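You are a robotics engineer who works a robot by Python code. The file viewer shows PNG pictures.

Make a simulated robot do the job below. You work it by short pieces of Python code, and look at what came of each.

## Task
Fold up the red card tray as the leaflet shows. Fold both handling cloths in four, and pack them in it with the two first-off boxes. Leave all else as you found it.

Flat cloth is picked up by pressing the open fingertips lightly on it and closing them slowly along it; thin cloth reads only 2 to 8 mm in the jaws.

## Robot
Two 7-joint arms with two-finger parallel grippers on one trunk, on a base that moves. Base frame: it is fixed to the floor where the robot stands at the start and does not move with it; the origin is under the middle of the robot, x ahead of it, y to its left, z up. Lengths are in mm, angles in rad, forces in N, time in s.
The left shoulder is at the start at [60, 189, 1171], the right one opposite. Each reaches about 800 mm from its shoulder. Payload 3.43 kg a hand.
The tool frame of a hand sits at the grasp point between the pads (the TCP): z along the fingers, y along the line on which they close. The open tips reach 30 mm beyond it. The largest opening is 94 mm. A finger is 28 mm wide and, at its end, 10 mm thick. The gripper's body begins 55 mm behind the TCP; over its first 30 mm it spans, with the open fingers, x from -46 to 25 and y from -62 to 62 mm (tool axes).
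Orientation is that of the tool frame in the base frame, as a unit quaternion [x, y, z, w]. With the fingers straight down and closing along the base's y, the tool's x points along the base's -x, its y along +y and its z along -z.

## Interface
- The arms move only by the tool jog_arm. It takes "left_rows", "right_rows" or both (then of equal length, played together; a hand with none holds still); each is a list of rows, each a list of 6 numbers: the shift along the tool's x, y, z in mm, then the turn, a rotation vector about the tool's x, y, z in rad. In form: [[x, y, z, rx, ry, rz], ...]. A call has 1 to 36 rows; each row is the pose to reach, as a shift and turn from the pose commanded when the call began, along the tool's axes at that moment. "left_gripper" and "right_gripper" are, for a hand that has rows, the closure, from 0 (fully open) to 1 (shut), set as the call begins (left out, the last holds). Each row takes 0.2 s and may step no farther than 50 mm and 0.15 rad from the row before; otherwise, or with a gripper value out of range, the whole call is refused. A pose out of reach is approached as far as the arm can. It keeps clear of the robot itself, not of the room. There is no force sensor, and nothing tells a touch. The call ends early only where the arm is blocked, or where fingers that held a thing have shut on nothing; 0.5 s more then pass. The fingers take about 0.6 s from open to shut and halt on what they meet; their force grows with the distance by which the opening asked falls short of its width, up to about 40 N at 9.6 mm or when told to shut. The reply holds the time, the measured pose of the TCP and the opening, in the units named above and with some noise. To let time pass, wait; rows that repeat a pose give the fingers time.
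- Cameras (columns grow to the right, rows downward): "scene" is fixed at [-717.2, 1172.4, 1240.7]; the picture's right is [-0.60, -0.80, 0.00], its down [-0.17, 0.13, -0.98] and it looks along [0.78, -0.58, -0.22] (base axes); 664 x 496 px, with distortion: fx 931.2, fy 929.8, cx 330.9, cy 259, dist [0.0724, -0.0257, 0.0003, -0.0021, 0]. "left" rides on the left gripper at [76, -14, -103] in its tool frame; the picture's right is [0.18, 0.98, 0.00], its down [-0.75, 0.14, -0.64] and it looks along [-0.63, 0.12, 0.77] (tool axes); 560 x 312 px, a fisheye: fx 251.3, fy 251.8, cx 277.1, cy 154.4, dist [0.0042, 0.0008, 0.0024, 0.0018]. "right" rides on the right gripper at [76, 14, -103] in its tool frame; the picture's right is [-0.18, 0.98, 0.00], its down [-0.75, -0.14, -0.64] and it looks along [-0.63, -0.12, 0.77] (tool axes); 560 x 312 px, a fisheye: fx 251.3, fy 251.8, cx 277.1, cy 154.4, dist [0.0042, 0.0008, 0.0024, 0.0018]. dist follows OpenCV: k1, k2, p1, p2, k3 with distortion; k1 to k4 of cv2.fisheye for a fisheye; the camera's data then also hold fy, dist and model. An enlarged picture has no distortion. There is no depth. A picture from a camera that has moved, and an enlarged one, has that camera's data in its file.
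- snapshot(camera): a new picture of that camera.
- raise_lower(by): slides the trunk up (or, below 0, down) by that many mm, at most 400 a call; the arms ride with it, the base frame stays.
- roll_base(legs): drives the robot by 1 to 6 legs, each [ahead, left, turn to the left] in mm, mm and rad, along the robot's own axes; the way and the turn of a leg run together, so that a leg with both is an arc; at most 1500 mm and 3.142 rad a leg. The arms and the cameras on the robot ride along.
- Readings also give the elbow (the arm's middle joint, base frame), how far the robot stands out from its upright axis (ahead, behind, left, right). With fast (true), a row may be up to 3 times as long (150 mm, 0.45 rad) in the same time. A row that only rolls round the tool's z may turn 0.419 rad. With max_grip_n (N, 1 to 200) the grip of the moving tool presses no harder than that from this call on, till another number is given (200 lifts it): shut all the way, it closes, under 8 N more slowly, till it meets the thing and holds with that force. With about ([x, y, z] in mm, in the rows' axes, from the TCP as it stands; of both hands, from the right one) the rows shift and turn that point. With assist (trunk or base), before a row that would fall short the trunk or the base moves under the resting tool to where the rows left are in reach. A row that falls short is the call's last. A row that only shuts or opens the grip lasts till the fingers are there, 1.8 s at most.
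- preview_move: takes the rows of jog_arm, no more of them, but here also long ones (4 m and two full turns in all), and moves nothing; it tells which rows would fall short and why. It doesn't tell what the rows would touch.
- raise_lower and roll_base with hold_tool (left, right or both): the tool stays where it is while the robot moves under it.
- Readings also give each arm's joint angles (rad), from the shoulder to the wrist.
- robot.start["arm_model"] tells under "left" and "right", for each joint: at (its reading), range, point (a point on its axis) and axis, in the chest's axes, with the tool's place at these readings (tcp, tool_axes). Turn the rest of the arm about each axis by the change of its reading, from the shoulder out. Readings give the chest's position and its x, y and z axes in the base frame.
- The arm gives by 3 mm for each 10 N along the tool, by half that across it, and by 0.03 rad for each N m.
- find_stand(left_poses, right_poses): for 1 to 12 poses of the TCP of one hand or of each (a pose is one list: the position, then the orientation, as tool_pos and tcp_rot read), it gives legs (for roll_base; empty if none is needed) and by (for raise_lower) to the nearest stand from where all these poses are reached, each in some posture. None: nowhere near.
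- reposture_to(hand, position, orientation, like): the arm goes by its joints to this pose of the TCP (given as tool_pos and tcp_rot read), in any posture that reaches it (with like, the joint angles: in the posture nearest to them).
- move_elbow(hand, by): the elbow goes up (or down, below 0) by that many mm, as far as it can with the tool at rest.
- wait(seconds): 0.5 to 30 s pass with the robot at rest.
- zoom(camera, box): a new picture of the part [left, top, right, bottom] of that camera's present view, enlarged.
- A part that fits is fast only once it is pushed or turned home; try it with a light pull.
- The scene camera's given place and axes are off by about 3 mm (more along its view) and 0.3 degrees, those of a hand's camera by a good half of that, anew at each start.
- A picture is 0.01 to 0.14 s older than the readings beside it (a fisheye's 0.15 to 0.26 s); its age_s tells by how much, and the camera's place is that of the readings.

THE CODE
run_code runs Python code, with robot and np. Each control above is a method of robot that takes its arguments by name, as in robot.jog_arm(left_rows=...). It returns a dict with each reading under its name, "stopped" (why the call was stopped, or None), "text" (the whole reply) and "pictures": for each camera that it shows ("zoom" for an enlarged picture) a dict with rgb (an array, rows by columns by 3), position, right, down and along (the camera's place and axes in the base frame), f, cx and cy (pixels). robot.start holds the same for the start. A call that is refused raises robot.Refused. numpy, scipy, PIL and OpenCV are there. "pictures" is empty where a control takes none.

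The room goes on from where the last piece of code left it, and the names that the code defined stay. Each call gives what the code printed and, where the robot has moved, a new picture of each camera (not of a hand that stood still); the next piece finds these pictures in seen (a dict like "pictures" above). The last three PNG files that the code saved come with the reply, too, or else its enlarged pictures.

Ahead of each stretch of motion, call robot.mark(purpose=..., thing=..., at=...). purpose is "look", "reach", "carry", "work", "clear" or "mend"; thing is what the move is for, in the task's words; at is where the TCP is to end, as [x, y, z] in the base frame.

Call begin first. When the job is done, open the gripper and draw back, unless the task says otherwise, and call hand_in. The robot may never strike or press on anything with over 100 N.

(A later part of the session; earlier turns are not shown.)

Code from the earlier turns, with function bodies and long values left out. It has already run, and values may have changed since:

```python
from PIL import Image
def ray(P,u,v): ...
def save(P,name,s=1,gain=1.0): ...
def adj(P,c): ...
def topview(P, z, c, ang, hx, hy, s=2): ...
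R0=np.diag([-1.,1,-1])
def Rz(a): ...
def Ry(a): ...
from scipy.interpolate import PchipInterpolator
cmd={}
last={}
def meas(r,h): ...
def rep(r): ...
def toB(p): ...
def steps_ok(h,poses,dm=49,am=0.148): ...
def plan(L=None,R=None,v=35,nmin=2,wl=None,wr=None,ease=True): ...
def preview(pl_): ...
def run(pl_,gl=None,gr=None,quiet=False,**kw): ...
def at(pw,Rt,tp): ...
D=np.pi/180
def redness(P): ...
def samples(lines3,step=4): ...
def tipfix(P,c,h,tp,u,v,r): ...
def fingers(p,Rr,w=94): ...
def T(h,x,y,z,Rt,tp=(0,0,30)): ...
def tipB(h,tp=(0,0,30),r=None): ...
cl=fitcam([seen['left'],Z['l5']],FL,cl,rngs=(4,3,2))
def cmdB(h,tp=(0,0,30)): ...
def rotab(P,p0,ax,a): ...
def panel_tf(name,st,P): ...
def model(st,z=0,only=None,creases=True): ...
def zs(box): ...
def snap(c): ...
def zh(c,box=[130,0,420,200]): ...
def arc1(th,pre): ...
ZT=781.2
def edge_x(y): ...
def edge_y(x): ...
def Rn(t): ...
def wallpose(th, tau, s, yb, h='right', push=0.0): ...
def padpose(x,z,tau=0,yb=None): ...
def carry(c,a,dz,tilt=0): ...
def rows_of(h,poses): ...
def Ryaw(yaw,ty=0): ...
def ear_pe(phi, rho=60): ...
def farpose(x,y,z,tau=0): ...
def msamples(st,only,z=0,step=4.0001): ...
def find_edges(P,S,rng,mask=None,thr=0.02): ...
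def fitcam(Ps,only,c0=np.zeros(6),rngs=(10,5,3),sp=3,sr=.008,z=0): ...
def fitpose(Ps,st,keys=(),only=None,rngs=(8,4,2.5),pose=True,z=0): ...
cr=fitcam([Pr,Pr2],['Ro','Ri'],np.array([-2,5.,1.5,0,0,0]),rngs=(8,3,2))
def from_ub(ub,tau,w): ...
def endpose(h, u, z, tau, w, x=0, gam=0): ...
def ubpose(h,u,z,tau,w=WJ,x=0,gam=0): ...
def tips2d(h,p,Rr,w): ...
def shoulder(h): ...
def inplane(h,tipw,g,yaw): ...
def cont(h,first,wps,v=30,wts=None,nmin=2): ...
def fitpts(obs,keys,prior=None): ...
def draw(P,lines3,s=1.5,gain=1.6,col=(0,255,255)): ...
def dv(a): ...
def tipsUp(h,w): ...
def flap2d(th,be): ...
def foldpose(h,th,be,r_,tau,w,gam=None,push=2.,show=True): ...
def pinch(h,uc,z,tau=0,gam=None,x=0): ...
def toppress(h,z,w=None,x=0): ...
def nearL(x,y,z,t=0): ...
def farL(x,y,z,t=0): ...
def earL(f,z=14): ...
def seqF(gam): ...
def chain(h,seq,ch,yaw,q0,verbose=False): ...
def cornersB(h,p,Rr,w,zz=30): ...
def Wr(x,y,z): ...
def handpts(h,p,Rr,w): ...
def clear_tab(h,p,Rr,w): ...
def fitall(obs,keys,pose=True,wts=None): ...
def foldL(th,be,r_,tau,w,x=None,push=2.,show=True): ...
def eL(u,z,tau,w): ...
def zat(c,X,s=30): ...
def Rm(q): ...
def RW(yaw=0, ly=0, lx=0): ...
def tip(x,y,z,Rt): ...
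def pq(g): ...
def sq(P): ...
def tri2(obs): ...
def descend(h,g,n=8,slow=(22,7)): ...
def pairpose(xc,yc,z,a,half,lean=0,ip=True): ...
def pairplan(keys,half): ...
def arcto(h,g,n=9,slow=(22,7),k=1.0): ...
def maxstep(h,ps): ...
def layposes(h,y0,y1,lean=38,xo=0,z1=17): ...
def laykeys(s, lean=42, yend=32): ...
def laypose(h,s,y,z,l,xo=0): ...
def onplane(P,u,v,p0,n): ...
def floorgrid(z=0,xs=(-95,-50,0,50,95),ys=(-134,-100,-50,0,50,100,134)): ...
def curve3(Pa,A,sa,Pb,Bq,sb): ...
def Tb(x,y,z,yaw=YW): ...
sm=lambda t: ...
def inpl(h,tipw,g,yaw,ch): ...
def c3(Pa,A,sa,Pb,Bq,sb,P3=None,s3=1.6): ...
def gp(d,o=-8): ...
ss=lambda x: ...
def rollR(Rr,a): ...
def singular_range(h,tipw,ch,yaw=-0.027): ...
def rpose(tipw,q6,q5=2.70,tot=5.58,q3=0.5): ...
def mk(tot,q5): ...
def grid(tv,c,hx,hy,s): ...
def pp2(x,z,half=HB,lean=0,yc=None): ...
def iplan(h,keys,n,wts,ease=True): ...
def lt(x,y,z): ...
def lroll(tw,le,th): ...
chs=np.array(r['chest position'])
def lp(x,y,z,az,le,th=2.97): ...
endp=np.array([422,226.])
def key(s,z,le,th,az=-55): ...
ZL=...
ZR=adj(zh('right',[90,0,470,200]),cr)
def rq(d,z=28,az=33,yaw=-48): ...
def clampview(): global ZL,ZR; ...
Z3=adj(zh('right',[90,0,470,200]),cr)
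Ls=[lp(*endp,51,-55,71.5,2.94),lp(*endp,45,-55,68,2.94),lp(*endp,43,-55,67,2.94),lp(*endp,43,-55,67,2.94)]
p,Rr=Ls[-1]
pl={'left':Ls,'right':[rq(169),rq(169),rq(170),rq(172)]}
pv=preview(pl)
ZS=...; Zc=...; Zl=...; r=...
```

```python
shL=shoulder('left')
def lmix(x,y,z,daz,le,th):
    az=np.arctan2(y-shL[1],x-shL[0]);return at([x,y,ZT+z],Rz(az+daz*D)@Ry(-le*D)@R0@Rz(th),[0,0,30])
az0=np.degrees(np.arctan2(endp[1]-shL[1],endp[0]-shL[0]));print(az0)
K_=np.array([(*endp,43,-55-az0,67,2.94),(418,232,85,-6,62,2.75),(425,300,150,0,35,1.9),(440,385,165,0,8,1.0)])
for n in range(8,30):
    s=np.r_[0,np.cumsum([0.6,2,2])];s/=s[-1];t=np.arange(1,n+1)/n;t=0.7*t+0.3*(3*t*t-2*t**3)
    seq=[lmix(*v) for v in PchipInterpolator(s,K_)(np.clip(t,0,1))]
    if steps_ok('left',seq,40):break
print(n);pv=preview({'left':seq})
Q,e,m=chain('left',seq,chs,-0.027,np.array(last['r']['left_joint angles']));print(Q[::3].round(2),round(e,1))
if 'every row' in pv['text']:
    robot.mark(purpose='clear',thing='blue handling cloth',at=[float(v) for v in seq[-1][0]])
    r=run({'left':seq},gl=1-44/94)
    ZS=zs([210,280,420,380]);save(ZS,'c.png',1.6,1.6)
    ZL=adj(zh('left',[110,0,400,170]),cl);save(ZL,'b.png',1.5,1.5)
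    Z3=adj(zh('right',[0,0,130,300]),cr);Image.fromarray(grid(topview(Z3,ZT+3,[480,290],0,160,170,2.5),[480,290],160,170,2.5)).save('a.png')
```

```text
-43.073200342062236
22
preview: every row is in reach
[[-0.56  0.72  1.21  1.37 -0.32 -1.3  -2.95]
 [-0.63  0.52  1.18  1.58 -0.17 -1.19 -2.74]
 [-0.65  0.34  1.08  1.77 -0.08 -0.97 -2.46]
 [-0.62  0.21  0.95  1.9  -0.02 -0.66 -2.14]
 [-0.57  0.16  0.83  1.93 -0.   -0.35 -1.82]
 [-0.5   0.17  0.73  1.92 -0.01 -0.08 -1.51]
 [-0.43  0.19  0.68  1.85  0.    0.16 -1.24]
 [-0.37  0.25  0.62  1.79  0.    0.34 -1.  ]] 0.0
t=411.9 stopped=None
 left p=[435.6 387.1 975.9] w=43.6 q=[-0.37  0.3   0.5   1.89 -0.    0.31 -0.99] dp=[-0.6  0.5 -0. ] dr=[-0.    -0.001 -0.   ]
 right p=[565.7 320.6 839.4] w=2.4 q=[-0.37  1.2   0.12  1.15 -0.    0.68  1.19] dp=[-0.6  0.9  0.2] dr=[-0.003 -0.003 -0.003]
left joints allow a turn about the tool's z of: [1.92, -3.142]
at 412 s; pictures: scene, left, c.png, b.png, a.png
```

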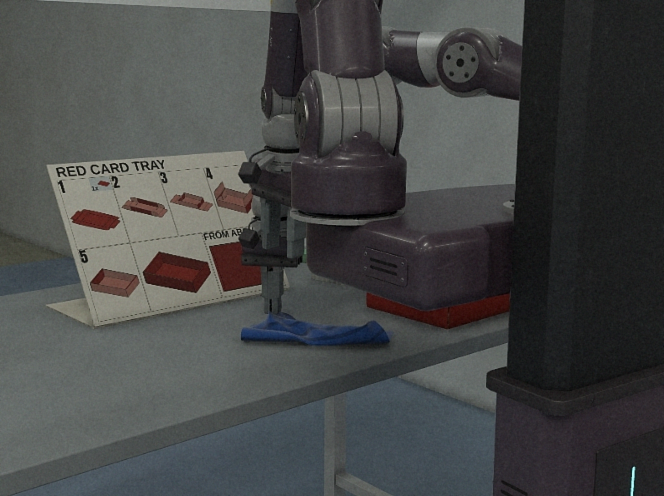

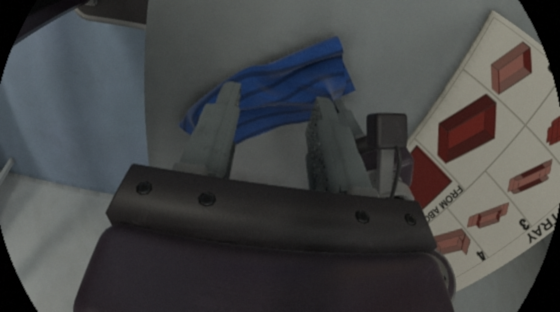

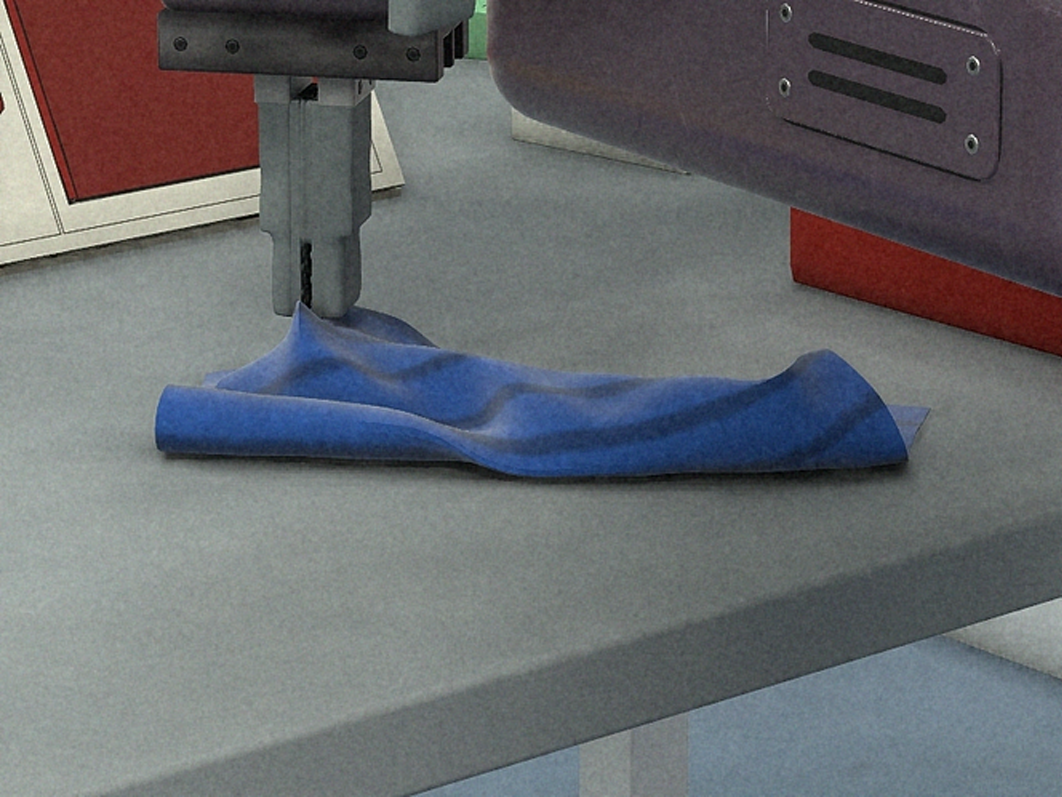

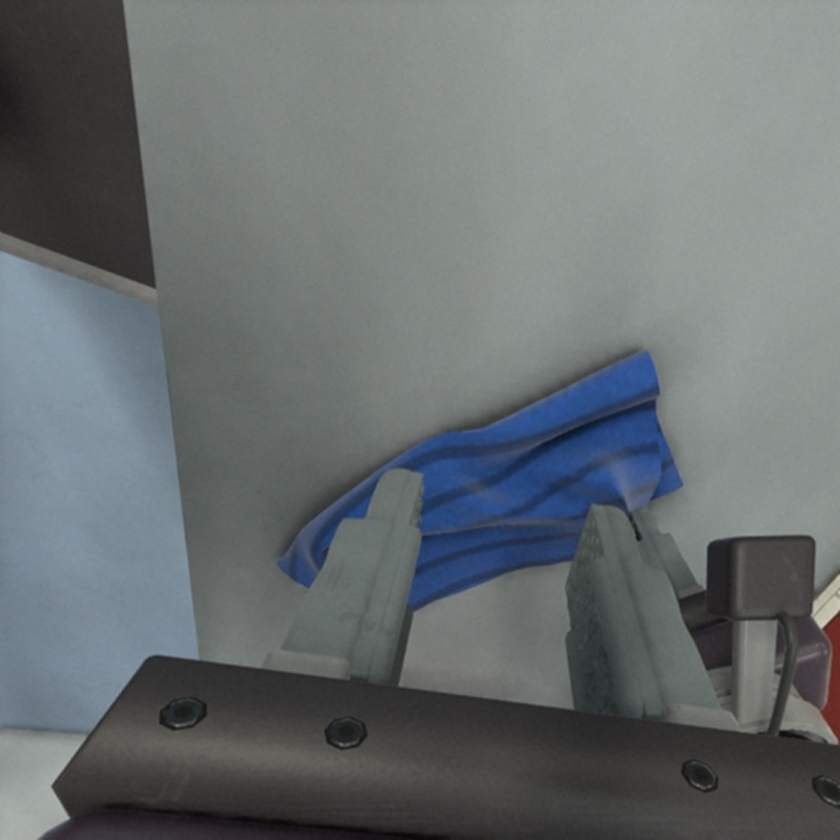

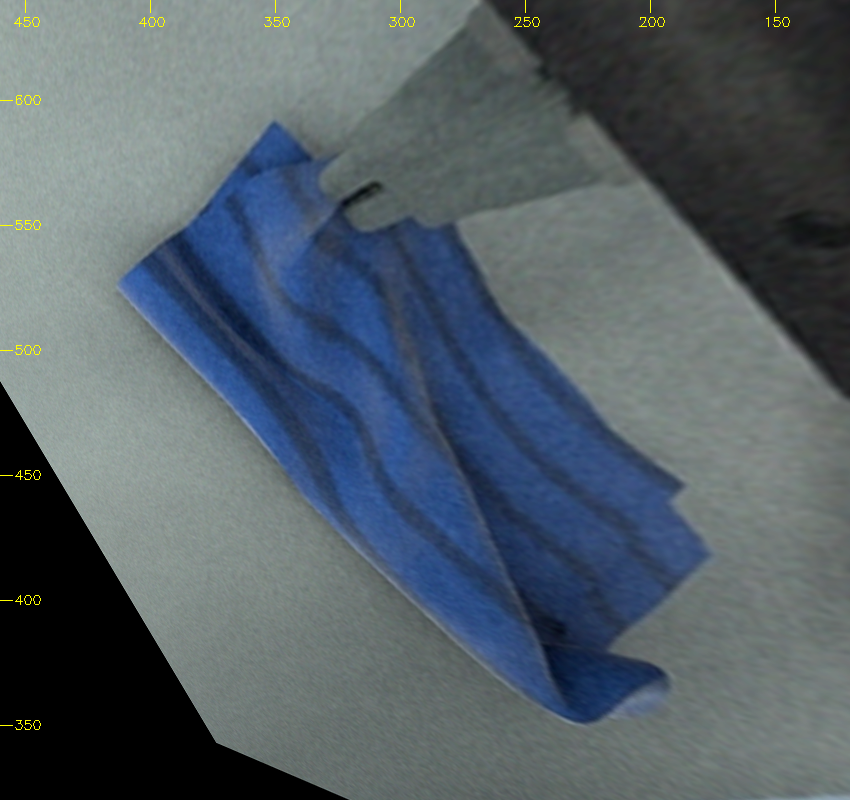

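```python
dr=np.array([np.cos(45*D),np.sin(45*D)]);nr=np.array([-dr[1],dr[0]])
A_=np.array([591,350.]);A0=np.array([418,176.])
pA=A_-11*dr+28*nr;pA0=A0+11*dr+28*nr+[4,-5];print(pA,pA0)
pl=plan(R=[tip(545,335,40,RW(-47*D)),tip(516,343,36,RW(-45*D))],v=20);pv=preview(pl)
robot.mark(purpose='mend',thing='blue handling cloth',at=[float(v) for v in pl['right'][-1][0]])
r=run(pl,quiet=True)
kr=[(516,343,36,0,-45*D),(512,335,80,0,-40*D),(460,255,100,0,0*D),(pA0[0],pA0[1],80,0,45*D)]
kl=[(440,385,165,8,-80*D),(445,400,165,7,-84*D),(510,400,140,3,-110*D),(pA[0],pA[1],84,0,-135*D)]
for n in range(8,30):
    pl={'right':[cmd['right']]*2+iplan('right',kr,n,[1,2.5,2.5]),'left':[cmd['left']]*2+iplan('left',kl,n,[1.5,2.2,2.3])}
    if all(steps_ok(h,pl[h],42) for h in pl):break
print(n,min(np.linalg.norm((a[0]-b[0])[:2]) for a,b in zip(pl['left'],pl['right'])));
print([round(np.linalg.norm((a[0]-b[0])[:2])) for a,b in zip(pl['left'],pl['right'])],r['stopped']);pv=preview(pl)
```

```text
[563.423 362.021] [409.979 198.577]
preview: every row is in reach
17 90.98542012279952
[91, 91, 93, 94, 96, 98, 100, 103, 109, 122, 140, 157, 173, 186, 197, 206, 213, 219, 224] None
preview: every row is in reach
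at 413 s; pictures: scene, right, left
```

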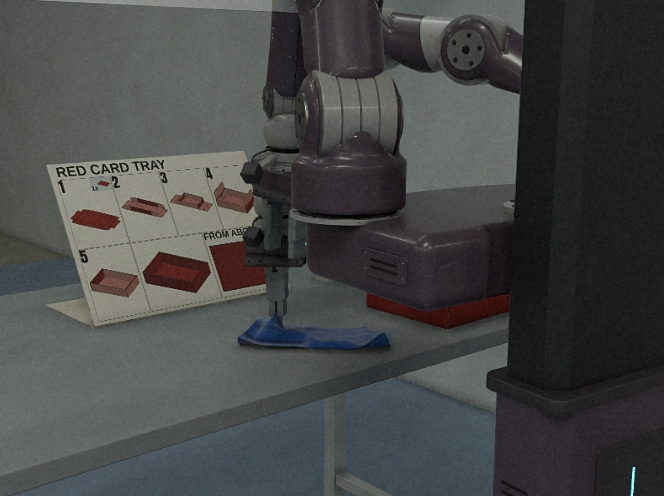

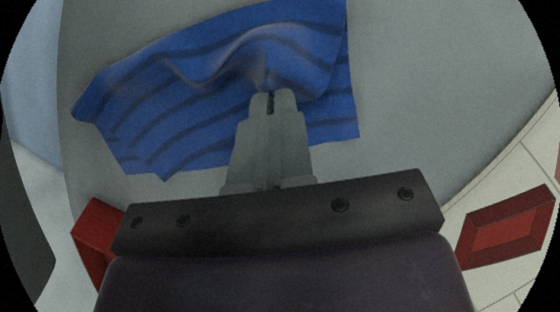

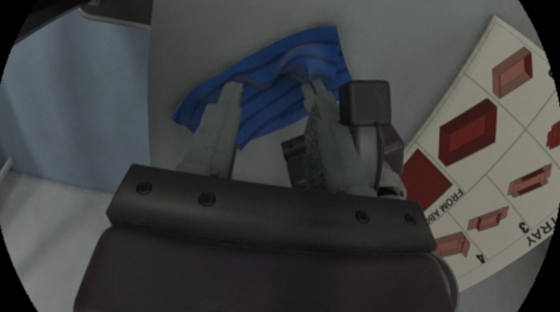

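```python
rep(last['r'])
ZS=zs([225,180,315,300]);save(ZS,'c.png',1.5,1.7)
ZL=adj(zh('left',[280,50,420,190]),cl);save(ZL,'b.png',1.4,1.6)
def handpts(h,g,w=44):
    p,Rr=g;s=-1 if h=='left' else 1;P_=[]
    for z in(30,10,-10,-30,-50):
        for y in(-w/2-8,w/2+8):P_.append((0,y,z,17))
    for z in(-70,-105):
        for y in(-42,0,42):P_.append((-10,y,z,38))
    for z in(-140,-180,-220):P_.append((0,0,z,48))
    P_+=[(78,14*s,-108,30),(45,8*s,-135,14)]
    P_=np.array(P_,float);return p+P_[:,:3]@Rr.T,P_[:,3]
def gap(gl,gr,wl=44,wr=44):
    a,ra=handpts('left',gl,wl);b,rb=handpts('right',gr,wr)
    return (np.linalg.norm(a[:,None]-b[None],axis=2)-ra[:,None]-rb[None]).min()
print(gap(cmd['left'],cmd['right'],44,2))
```

```text
t=413.1 stopped=None
 left p=[431.1 387.7 975.4] w=41.6 q=[-0.37  0.3   0.5   1.9  -0.02  0.31 -0.97] dp=[-5.1  1.1 -0.5] dr=[0.006 0.007 0.01 ]
 right p=[518.  343.6 848.8] w=2.4 q=[-0.44  1.08  0.18  1.3   0.04  0.63  1.19] dp=[2.  0.6 1.6] dr=[ 0.006  0.052 -0.029]
right joints allow a turn about the tool's z of: [1.745, -4.189]
-28.33339778048001
at 413 s; pictures: c.png, b.png
```

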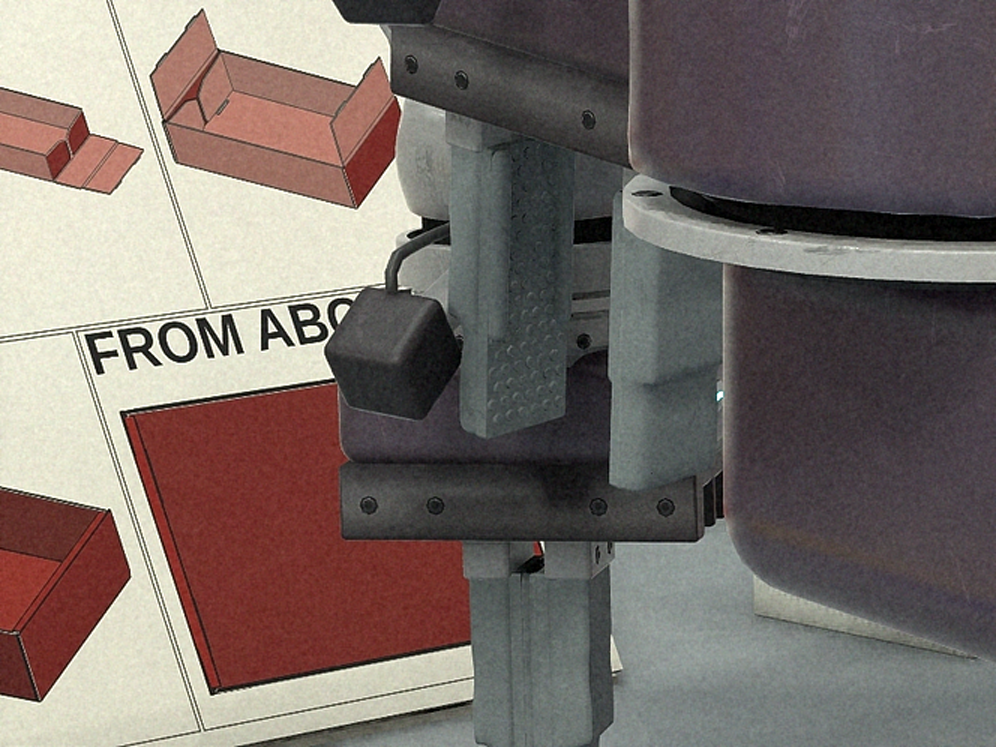

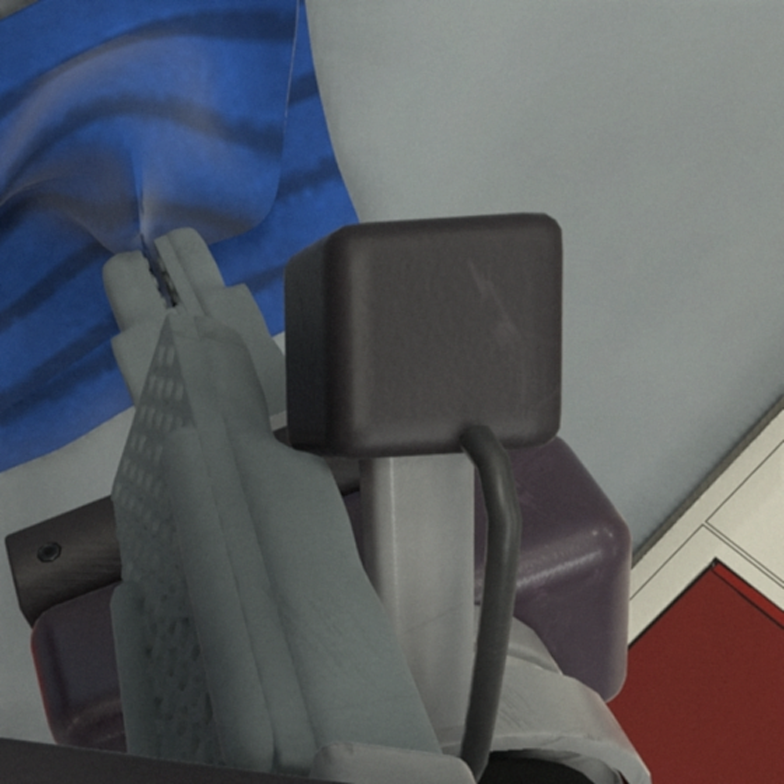

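```python
kl=[(440,385,165,8,-80*D),(398,388,178,8,-80*D),(400,440,190,7,-88*D),(480,455,165,4,-110*D),(545,400,115,1,-128*D),(pA[0],pA[1],84,0,-135*D)]
kr=[(516,343,36,0,-45*D),(516,343,36,0,-45*D),(520,325,72,0,-42*D),(490,255,100,0,-15*D),(445,212,95,0,20*D),(pA0[0],pA0[1],80,0,45*D)]
for n in range(10,34):
    wts=[1.0,1.0,1.3,1.3,1.0]
    pl={'right':iplan('right',kr,n,wts,False),'left':iplan('left',kl,n,wts,False)}
    if all(steps_ok(h,pl[h],42) for h in pl):break
G=[round(gap(a,b,44,40)) for a,b in zip(pl['left'],pl['right'])];print(n,G);pv=preview(pl)
```

```text
19 [-21, -9, -1, -2, -2, 11, 24, 33, 41, 66, 67, 69, 72, 78, 88, 97, 108, 120, 128]
preview: every row is in reach
at 413 s; pictures: scene
```

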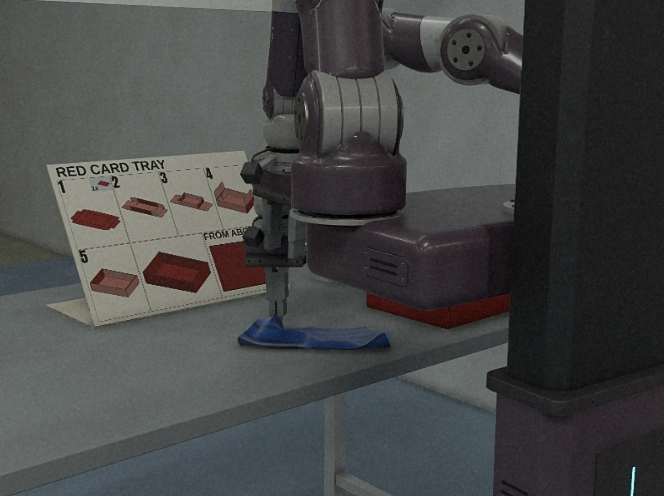

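```python
kl=[(440,385,165,8,-80*D),(384,388,182,9,-80*D),(390,445,192,8,-88*D),(480,458,165,4,-110*D),(545,400,115,1,-128*D),(pA[0],pA[1],84,0,-135*D)]
for n in range(10,34):
    pl={'right':iplan('right',kr,n,wts,False),'left':iplan('left',kl,n,wts,False)}
    if all(steps_ok(h,pl[h],42) for h in pl):break
G=[round(gap(a,b,44,40)) for a,b in zip(pl['left'],pl['right'])];print(n,G);pv=preview(pl)
if 'every row' in pv['text']:
    robot.mark(purpose='mend',thing='blue handling cloth',at=[float(v) for v in pl['left'][-1][0]])
    r=run(pl,gr=1-40/94,gl=1-40/94)
    ZS=zs([210,280,420,380]);save(ZS,'c.png',1.6,1.6)
    ZL=adj(zh('left',[130,0,430,200]),cl);ZR=adj(zh('right',[130,0,430,200]),cr)
    Image.fromarray(grid(topview(ZR,ZT+3,[480,290],0,160,170,2.5),[480,290],160,170,2.5)).save('a.png')
    Image.fromarray(grid(topview(ZL,ZT+3,[480,290],0,160,170,2.5),[480,290],160,170,2.5)).save('b.png')
```

```text
19 [-16, 2, 12, 12, 12, 23, 34, 40, 45, 69, 69, 72, 74, 79, 88, 97, 108, 120, 128]
preview: every row is in reach
t=417.5 stopped=None
 left p=[563.3 362.2 894.7] w=39.6 q=[-0.32  0.95  0.28  1.2  -0.01  0.71 -2.  ] dp=[-0.1  0.2 -0.5] dr=[ 0.006  0.    -0.001]
 right p=[409.9 198.5 891.1] w=40.0 q=[-0.18  0.57  0.46  1.92  0.02  0.19 -0.66] dp=[-0.1 -0.1 -0.1] dr=[ 0.004 -0.     0.003]
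left joints allow a turn about the tool's z of: [0.873, -4.887] right joints allow a turn about the tool's z of: [3.665, -2.269]
at 417 s; pictures: scene, right, left, c.png, a.png, b.png
```

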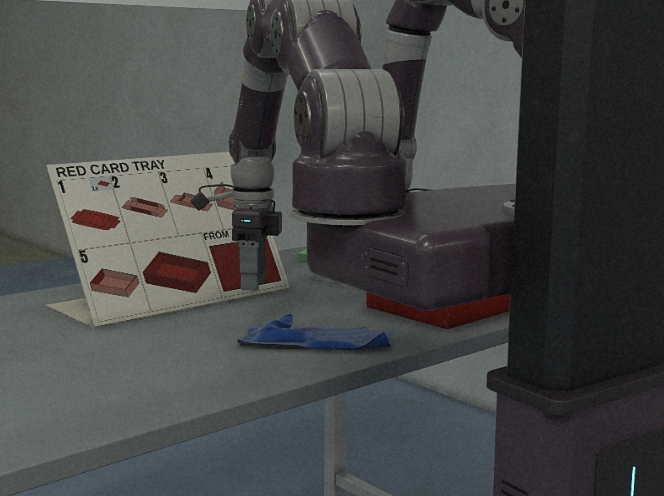

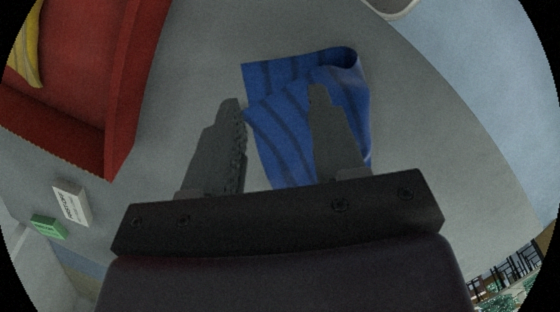

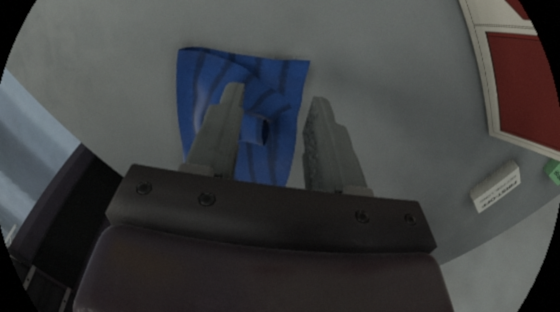

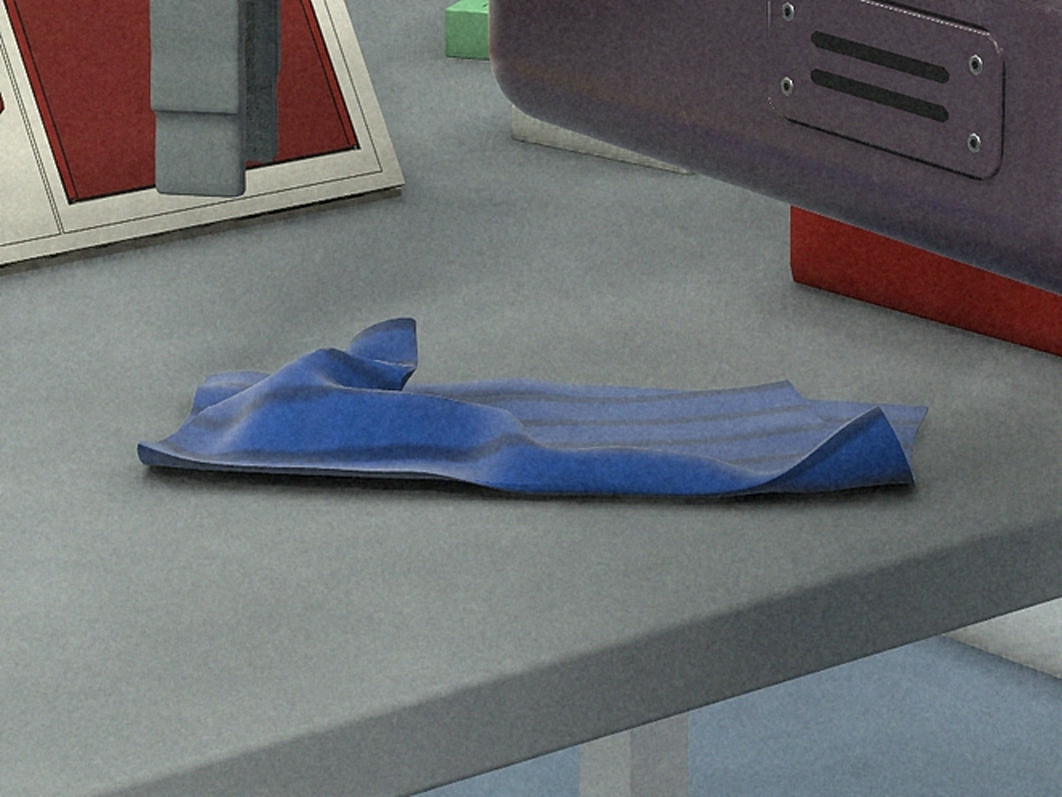

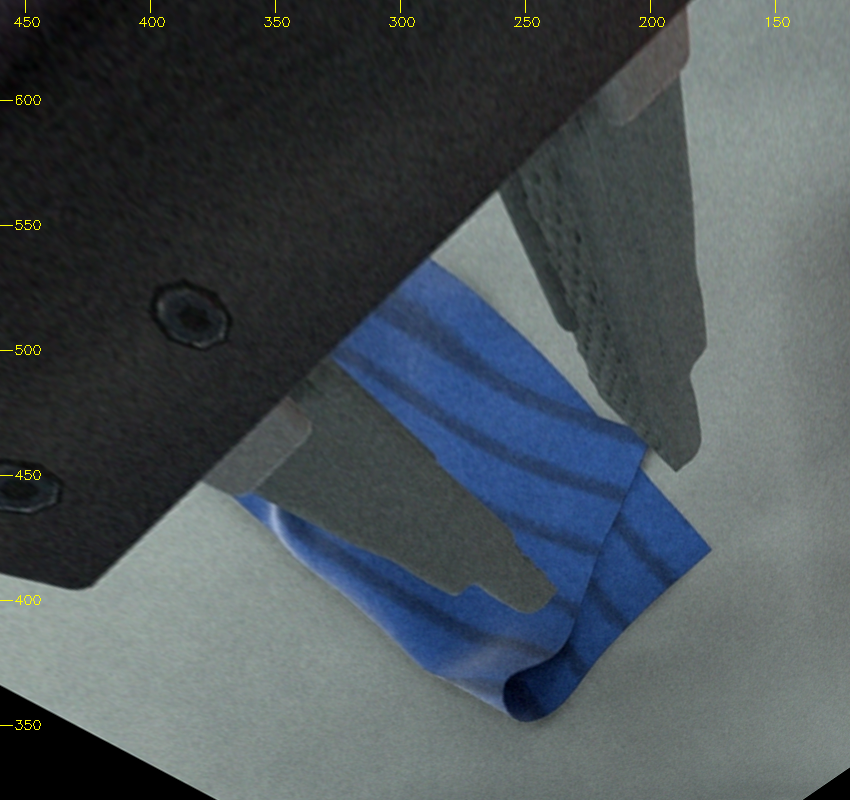

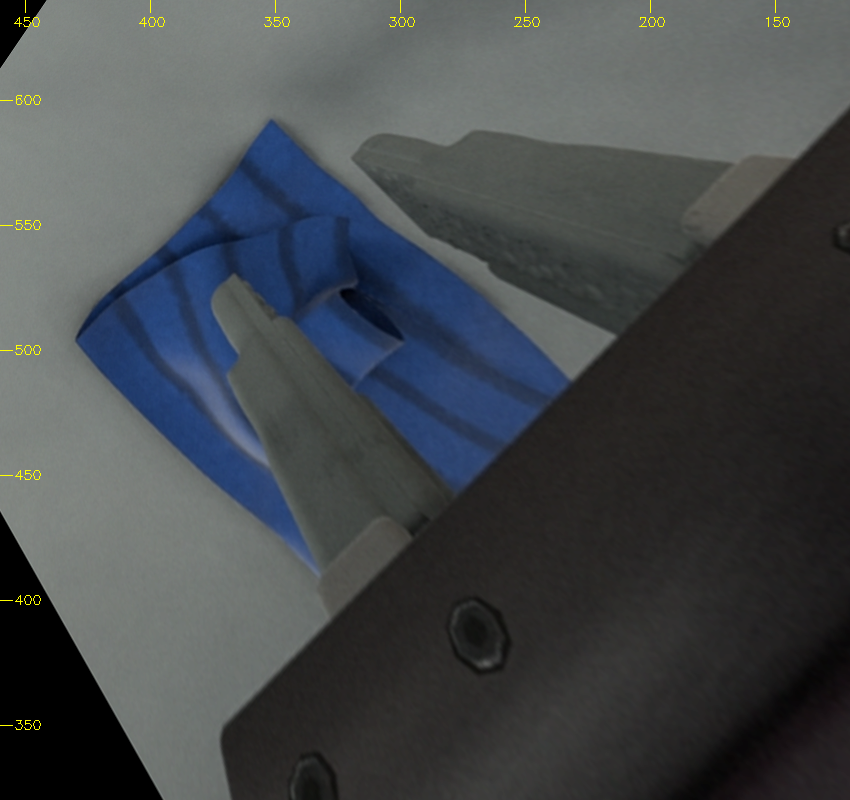

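```python
gLp=tip(566,361.6,2.6,RW(-130*D));gRp=tip(408.3,200.9,-1.4,RW(43*D))
pl={'left':arcto('left',gLp,n=6),'right':arcto('right',gRp,n=6)};pv=preview(pl)
robot.mark(purpose='reach',thing='blue handling cloth',at=[float(v) for v in gLp[0]])
r=run(pl,gl=1-36/94,gr=1-36/94)
save(zh('left',[170,20,390,190]),'a.png',1.3,1.5);save(zh('right',[170,20,390,190]),'b.png',1.3,1.5)
```

```text
preview: every row is in reach
t=419.1 stopped=None
 left p=[565.8 361.2 817.4] w=35.6 q=[-0.31  1.16  0.29  1.06 -0.    0.64 -1.92] dp=[-0.2 -0.4  3.6] dr=[ 0.003 -0.001 -0.002]
 right p=[407.8 201.3 811.5] w=36.0 q=[-0.19  0.8   0.52  1.77  0.02  0.04 -0.62] dp=[-0.5  0.4  1.7] dr=[ 0.001 -0.002 -0.001]
left joints allow a turn about the tool's z of: [1.047, -4.887] right joints allow a turn about the tool's z of: [6.283, -5.236]
at 419 s; pictures: scene, right, left, a.png, b.png
```

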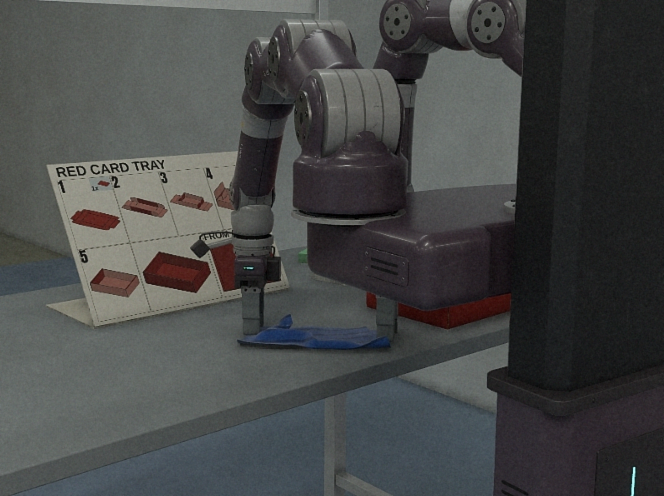

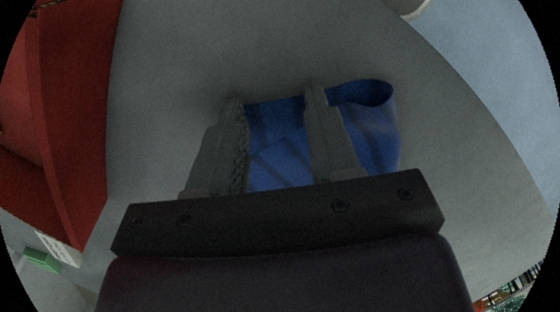

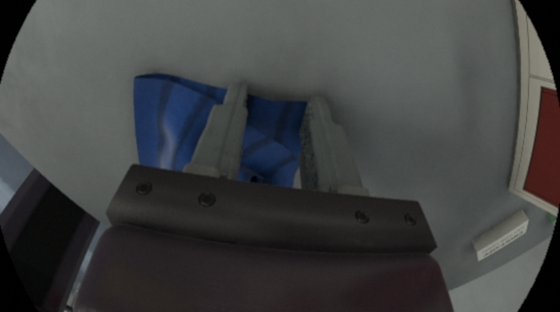

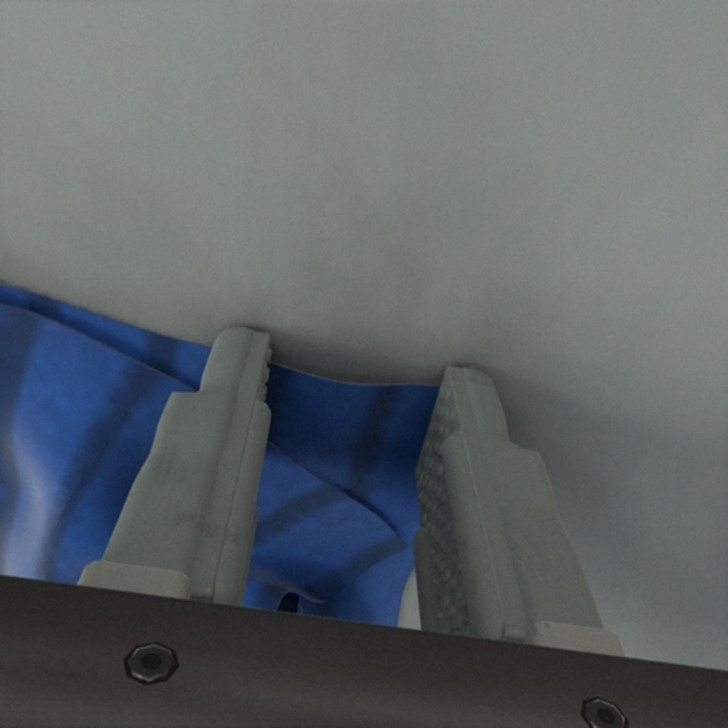

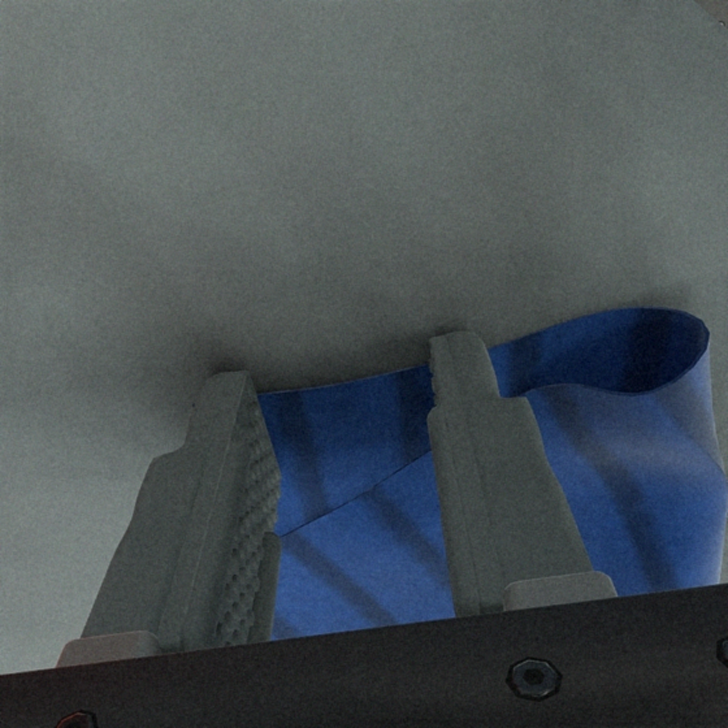

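```python
for h,cc,uvs in(('left',cl,[(268,335),(270,445),(350,497),(400,535),(198,391),(270,362),(440,386),(448,368),(417,470)]),('right',cr,[(432,337),(430,452),(280,535),(248,372),(281,480),(260,393),(430,366)])):
    Z=adj(zh(h,[170,20,390,190]),cc);p,Rr=meas(last['r'],h);tp=p+Rr@[0,0,30]
    for uv in uvs:
        d_=ray(Z,uv[0]/1.3,uv[1]/1.3);d_=d_[1] if isinstance(d_,tuple) else d_
        Xp=Z['position']+d_*((tp[2]-Z['position'][2])/d_[2]);print(h,uv,(Rr.T@(Xp-tp)).round(1)[:2],end='; ')
    print()
```

```text
left (268, 335) [ 16.4 -19.7]; left (270, 445) [ -9.3 -16.4]; left (350, 497) [-20.3   3.8]; left (400, 535) [-29.6  18.1]; left (198, 391) [  1.2 -32.9]; left (270, 362) [ 10.6 -18.7]; left (440, 386) [11.8 17. ]; left (448, 368) [16.1 17.5]; left (417, 470) [-9.9 17.5]; 
right (432, 337) [12.7 25.7]; right (430, 452) [-15.1  22.1]; right (280, 535) [-32.6 -18.1]; right (248, 372) [ 12.3 -13.5]; right (281, 480) [-16.2 -13.6]; right (260, 393) [  7.  -12.3]; right (430, 366) [ 6.3 24.6];
at 419 s; pictures: 886_zoom.png, 887_zoom.png
```

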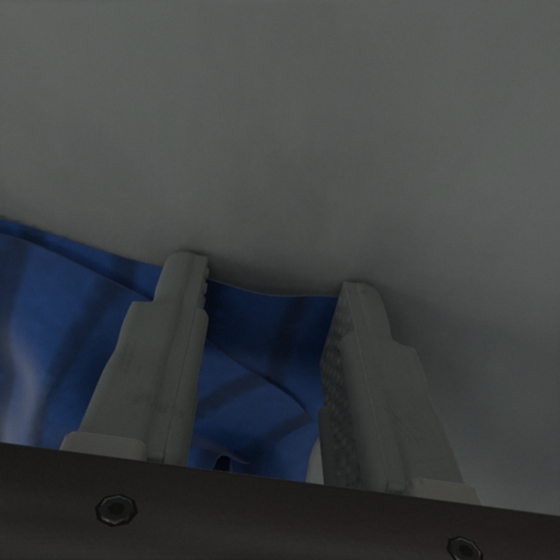

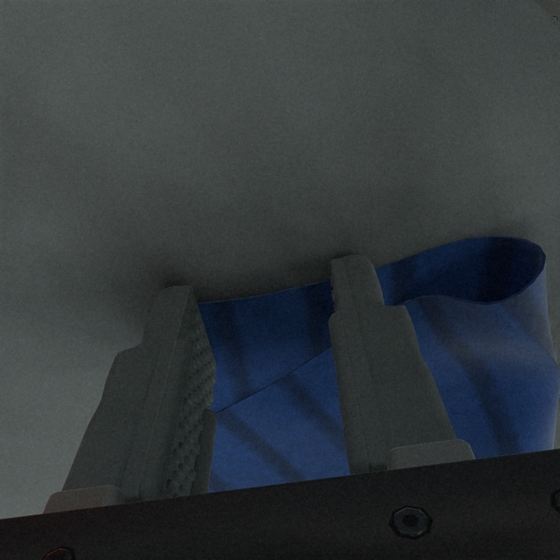

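```python
gLp=tip(566,361.6,3.4,RW(-130*D));gRp=tip(408.3,200.9,-2.0,RW(43*D))
r=run({'left':[gLp]*13,'right':[gRp]*13},gl=1,gr=1,max_grip_n=7.5)
save(zh('left',[170,20,390,190]),'a.png',1.3,1.5);save(zh('right',[170,20,390,190]),'b.png',1.3,1.5)
```

```text
t=424.0 stopped=None
 left p=[566.2 361.2 817.4] w=2.4 q=[-0.31  1.16  0.29  1.06  0.    0.64 -1.93] dp=[ 0.2 -0.4  2.8] dr=[0.002 0.001 0.001]
 right p=[408.3 201.  811.8] w=0.0 q=[-0.19  0.8   0.52  1.76  0.02  0.05 -0.61] dp=[0.  0.1 2.6] dr=[-0.001  0.002  0.001]
left joints allow a turn about the tool's z of: [1.047, -4.887] right joints allow a turn about the tool's z of: [6.283, -5.236]
at 424 s; pictures: scene, right, left, a.png, b.png
```

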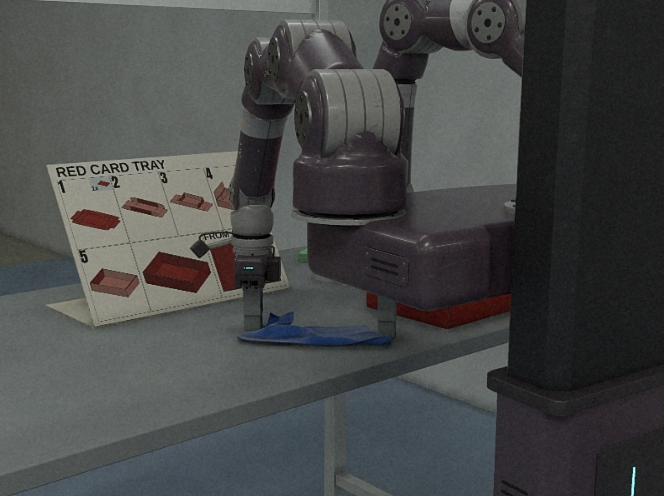

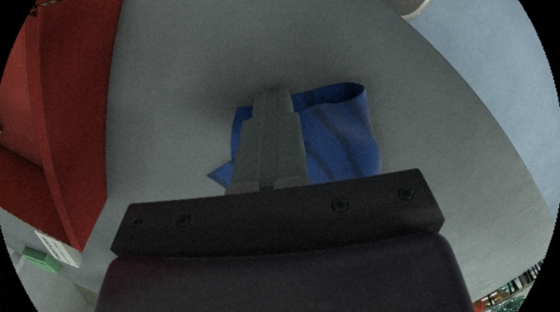

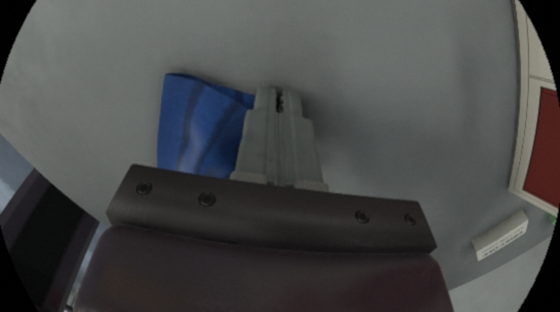

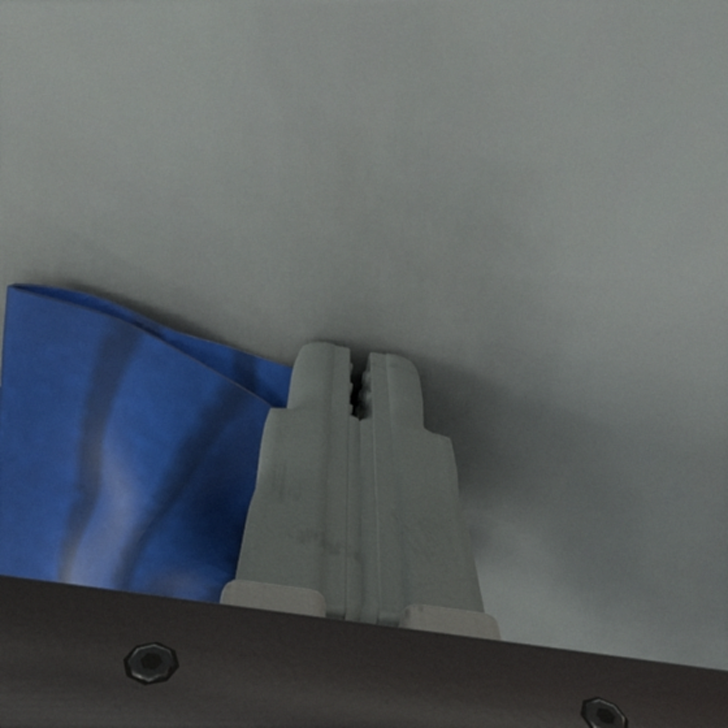

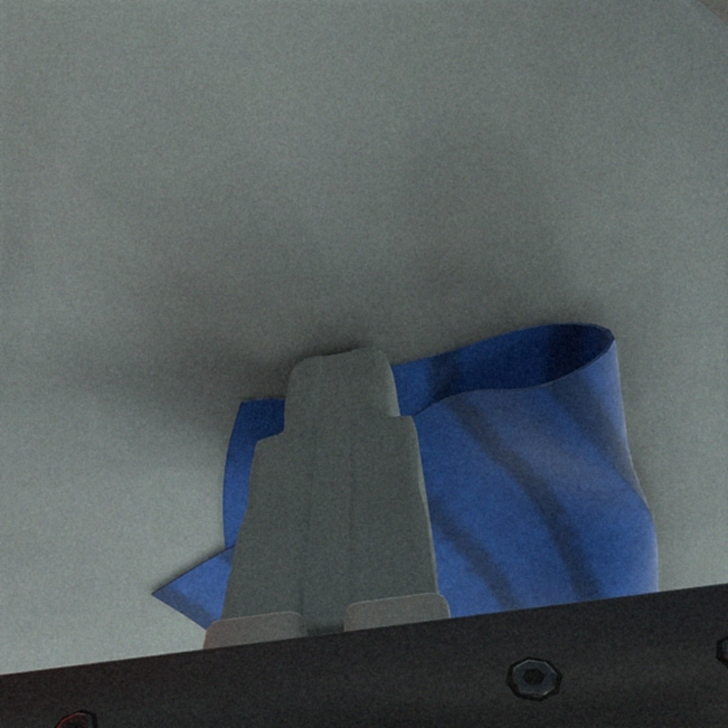

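```python
Z=adj(zh('right',[170,20,390,190]),cr)
def gz(Z,uv,s,z=2):
    d_=ray(Z,uv[0]/s,uv[1]/s);d_=d_[1] if isinstance(d_,tuple) else d_
    return (Z['position']+d_*((ZT+z-Z['position'][2])/d_[2]))[:2]
for uv in[(242,402),(224,490),(227,545),(152,594),(395,366),(417,413),(470,345),(290,370),(385,352)]: print(uv,gz(Z,uv,1.3).round(1))
a0=gz(Z,(242,402),1.3);e1=gz(Z,(470,345),1.3)-a0;e1/=np.linalg.norm(e1);e2=np.array([e1[1],-e1[0]]);print(a0,e1,e2)
```

```text
(242, 402) [414.9 184.9]
(224, 490) [438.3 191.8]
(227, 545) [453.4 199.9]
(152, 594) [479.7 190.4]
(395, 366) [390.4 208.1]
(417, 413) [397.  218.5]
(470, 345) [378.4 218.5]
(290, 370) [402.8 190. ]
(385, 352) [388.9 204.6]
[414.934 184.871] [-0.736  0.677] [0.677 0.736]
at 424 s; pictures: 892_zoom.png
```

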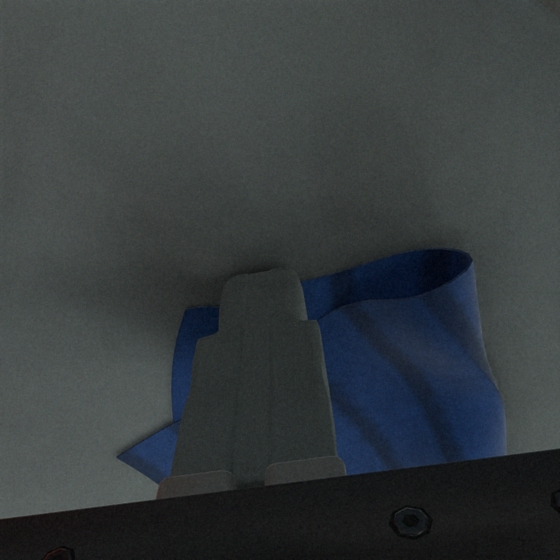

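```python
robot.mark(purpose='mend',thing='blue handling cloth',at=[406,200,ZT+30.])
r=run({'right':[tip(408.3,200.9,9,RW(43*D)),tip(407,200,24,RW(43*D)),tip(406,200,30,RW(43*D))]},gr=1-46/94)
ZR=adj(zh('right',[150,0,410,190]),cr);save(ZR,'b.png',1.5,1.5)
Image.fromarray(grid(topview(ZR,ZT+2,[420,215],0,80,80,5),[420,215],80,80,5)).save('a.png')
```

```text
t=425.6 stopped=None
 left p=[566.3 361.1 817.4] w=2.4 q=[-0.31  1.16  0.29  1.06 -0.    0.64 -1.93] dp=[ 0.3 -0.5  2.8] dr=[ 0.002  0.001 -0.002]
 right p=[406.2 200.1 841.1] w=45.6 q=[-0.18  0.71  0.52  1.83  0.02  0.09 -0.61] dp=[ 0.2  0.1 -0.1] dr=[0.003 0.003 0.001]
right joints allow a turn about the tool's z of: [3.665, -2.443]
at 426 s; pictures: scene, right, b.png, a.png
```

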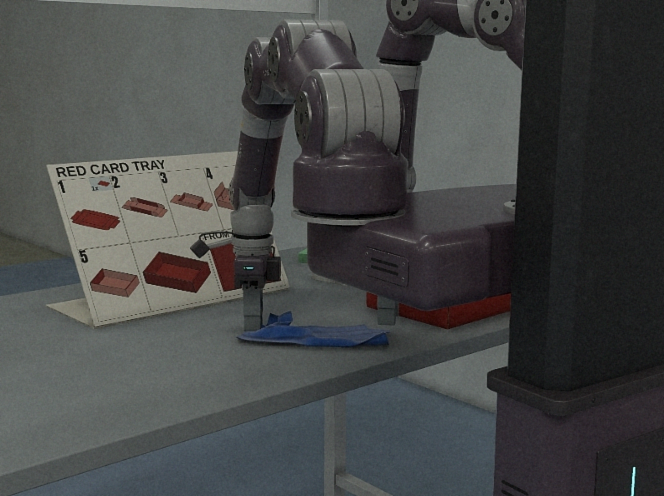

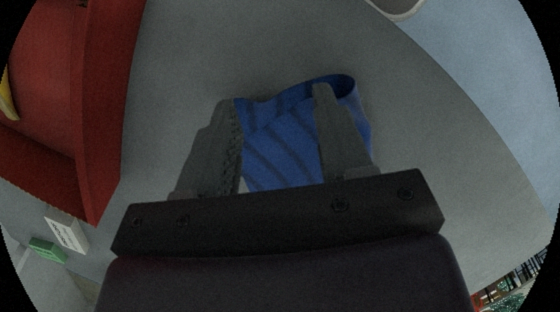

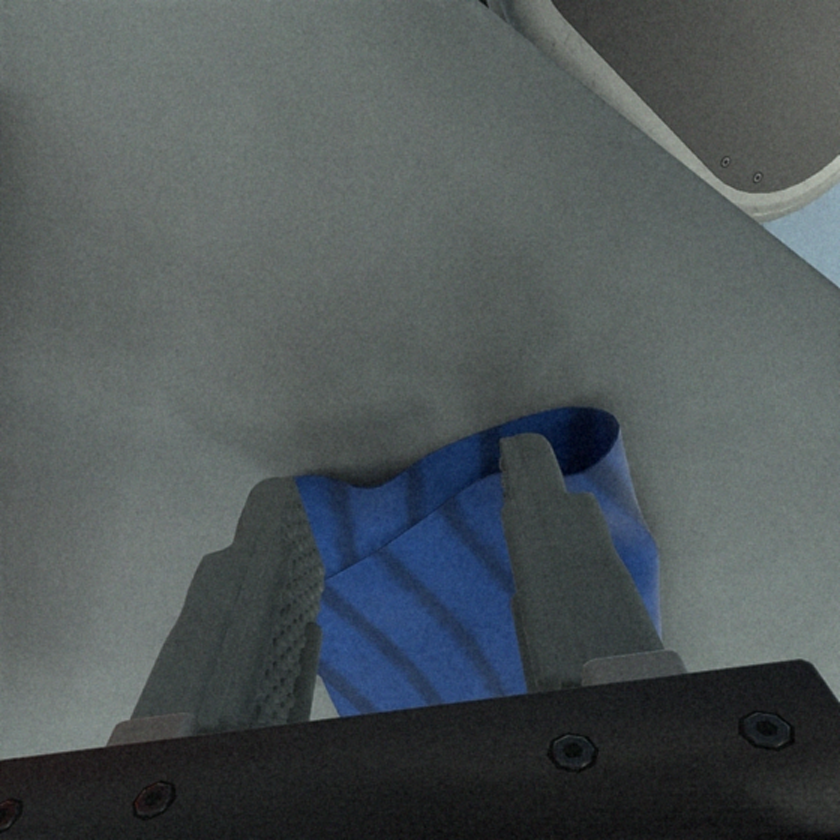

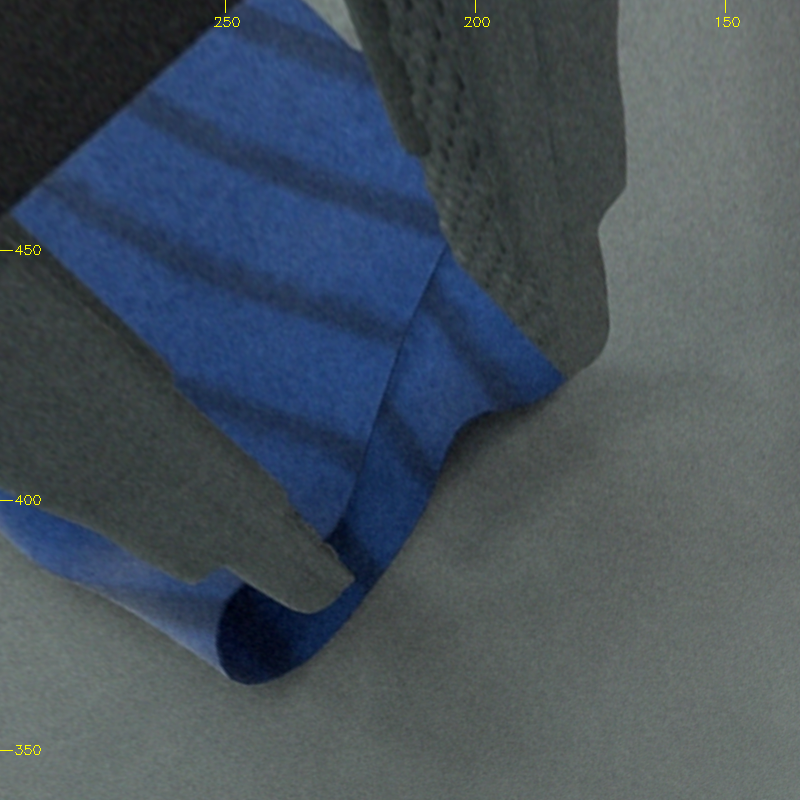

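```python
Rp=RW(38*D);gRp=tip(414,190.5,-2.3,Rp)
r=run({'right':[tip(412,193,16,RW(40*D)),tip(414,190.5,5,Rp),gRp]},gr=1-40/94)
ZR=adj(zh('right',[170,20,390,190]),cr);save(ZR,'b.png',1.3,1.5)
```

```text
t=426.5 stopped=None
 left p=[566.  361.2 817.4] w=2.4 q=[-0.31  1.16  0.29  1.06 -0.    0.64 -1.93] dp=[ 0.  -0.4  2.8] dr=[ 0.002  0.001 -0.002]
 right p=[414.1 191.2 811.7] w=39.2 q=[-0.16  0.81  0.52  1.75 -0.01  0.06 -0.54] dp=[0.1 0.7 2.8] dr=[ 0.001 -0.002  0.003]
right joints allow a turn about the tool's z of: [6.283, -5.236]
at 427 s; pictures: scene, right, b.png
```

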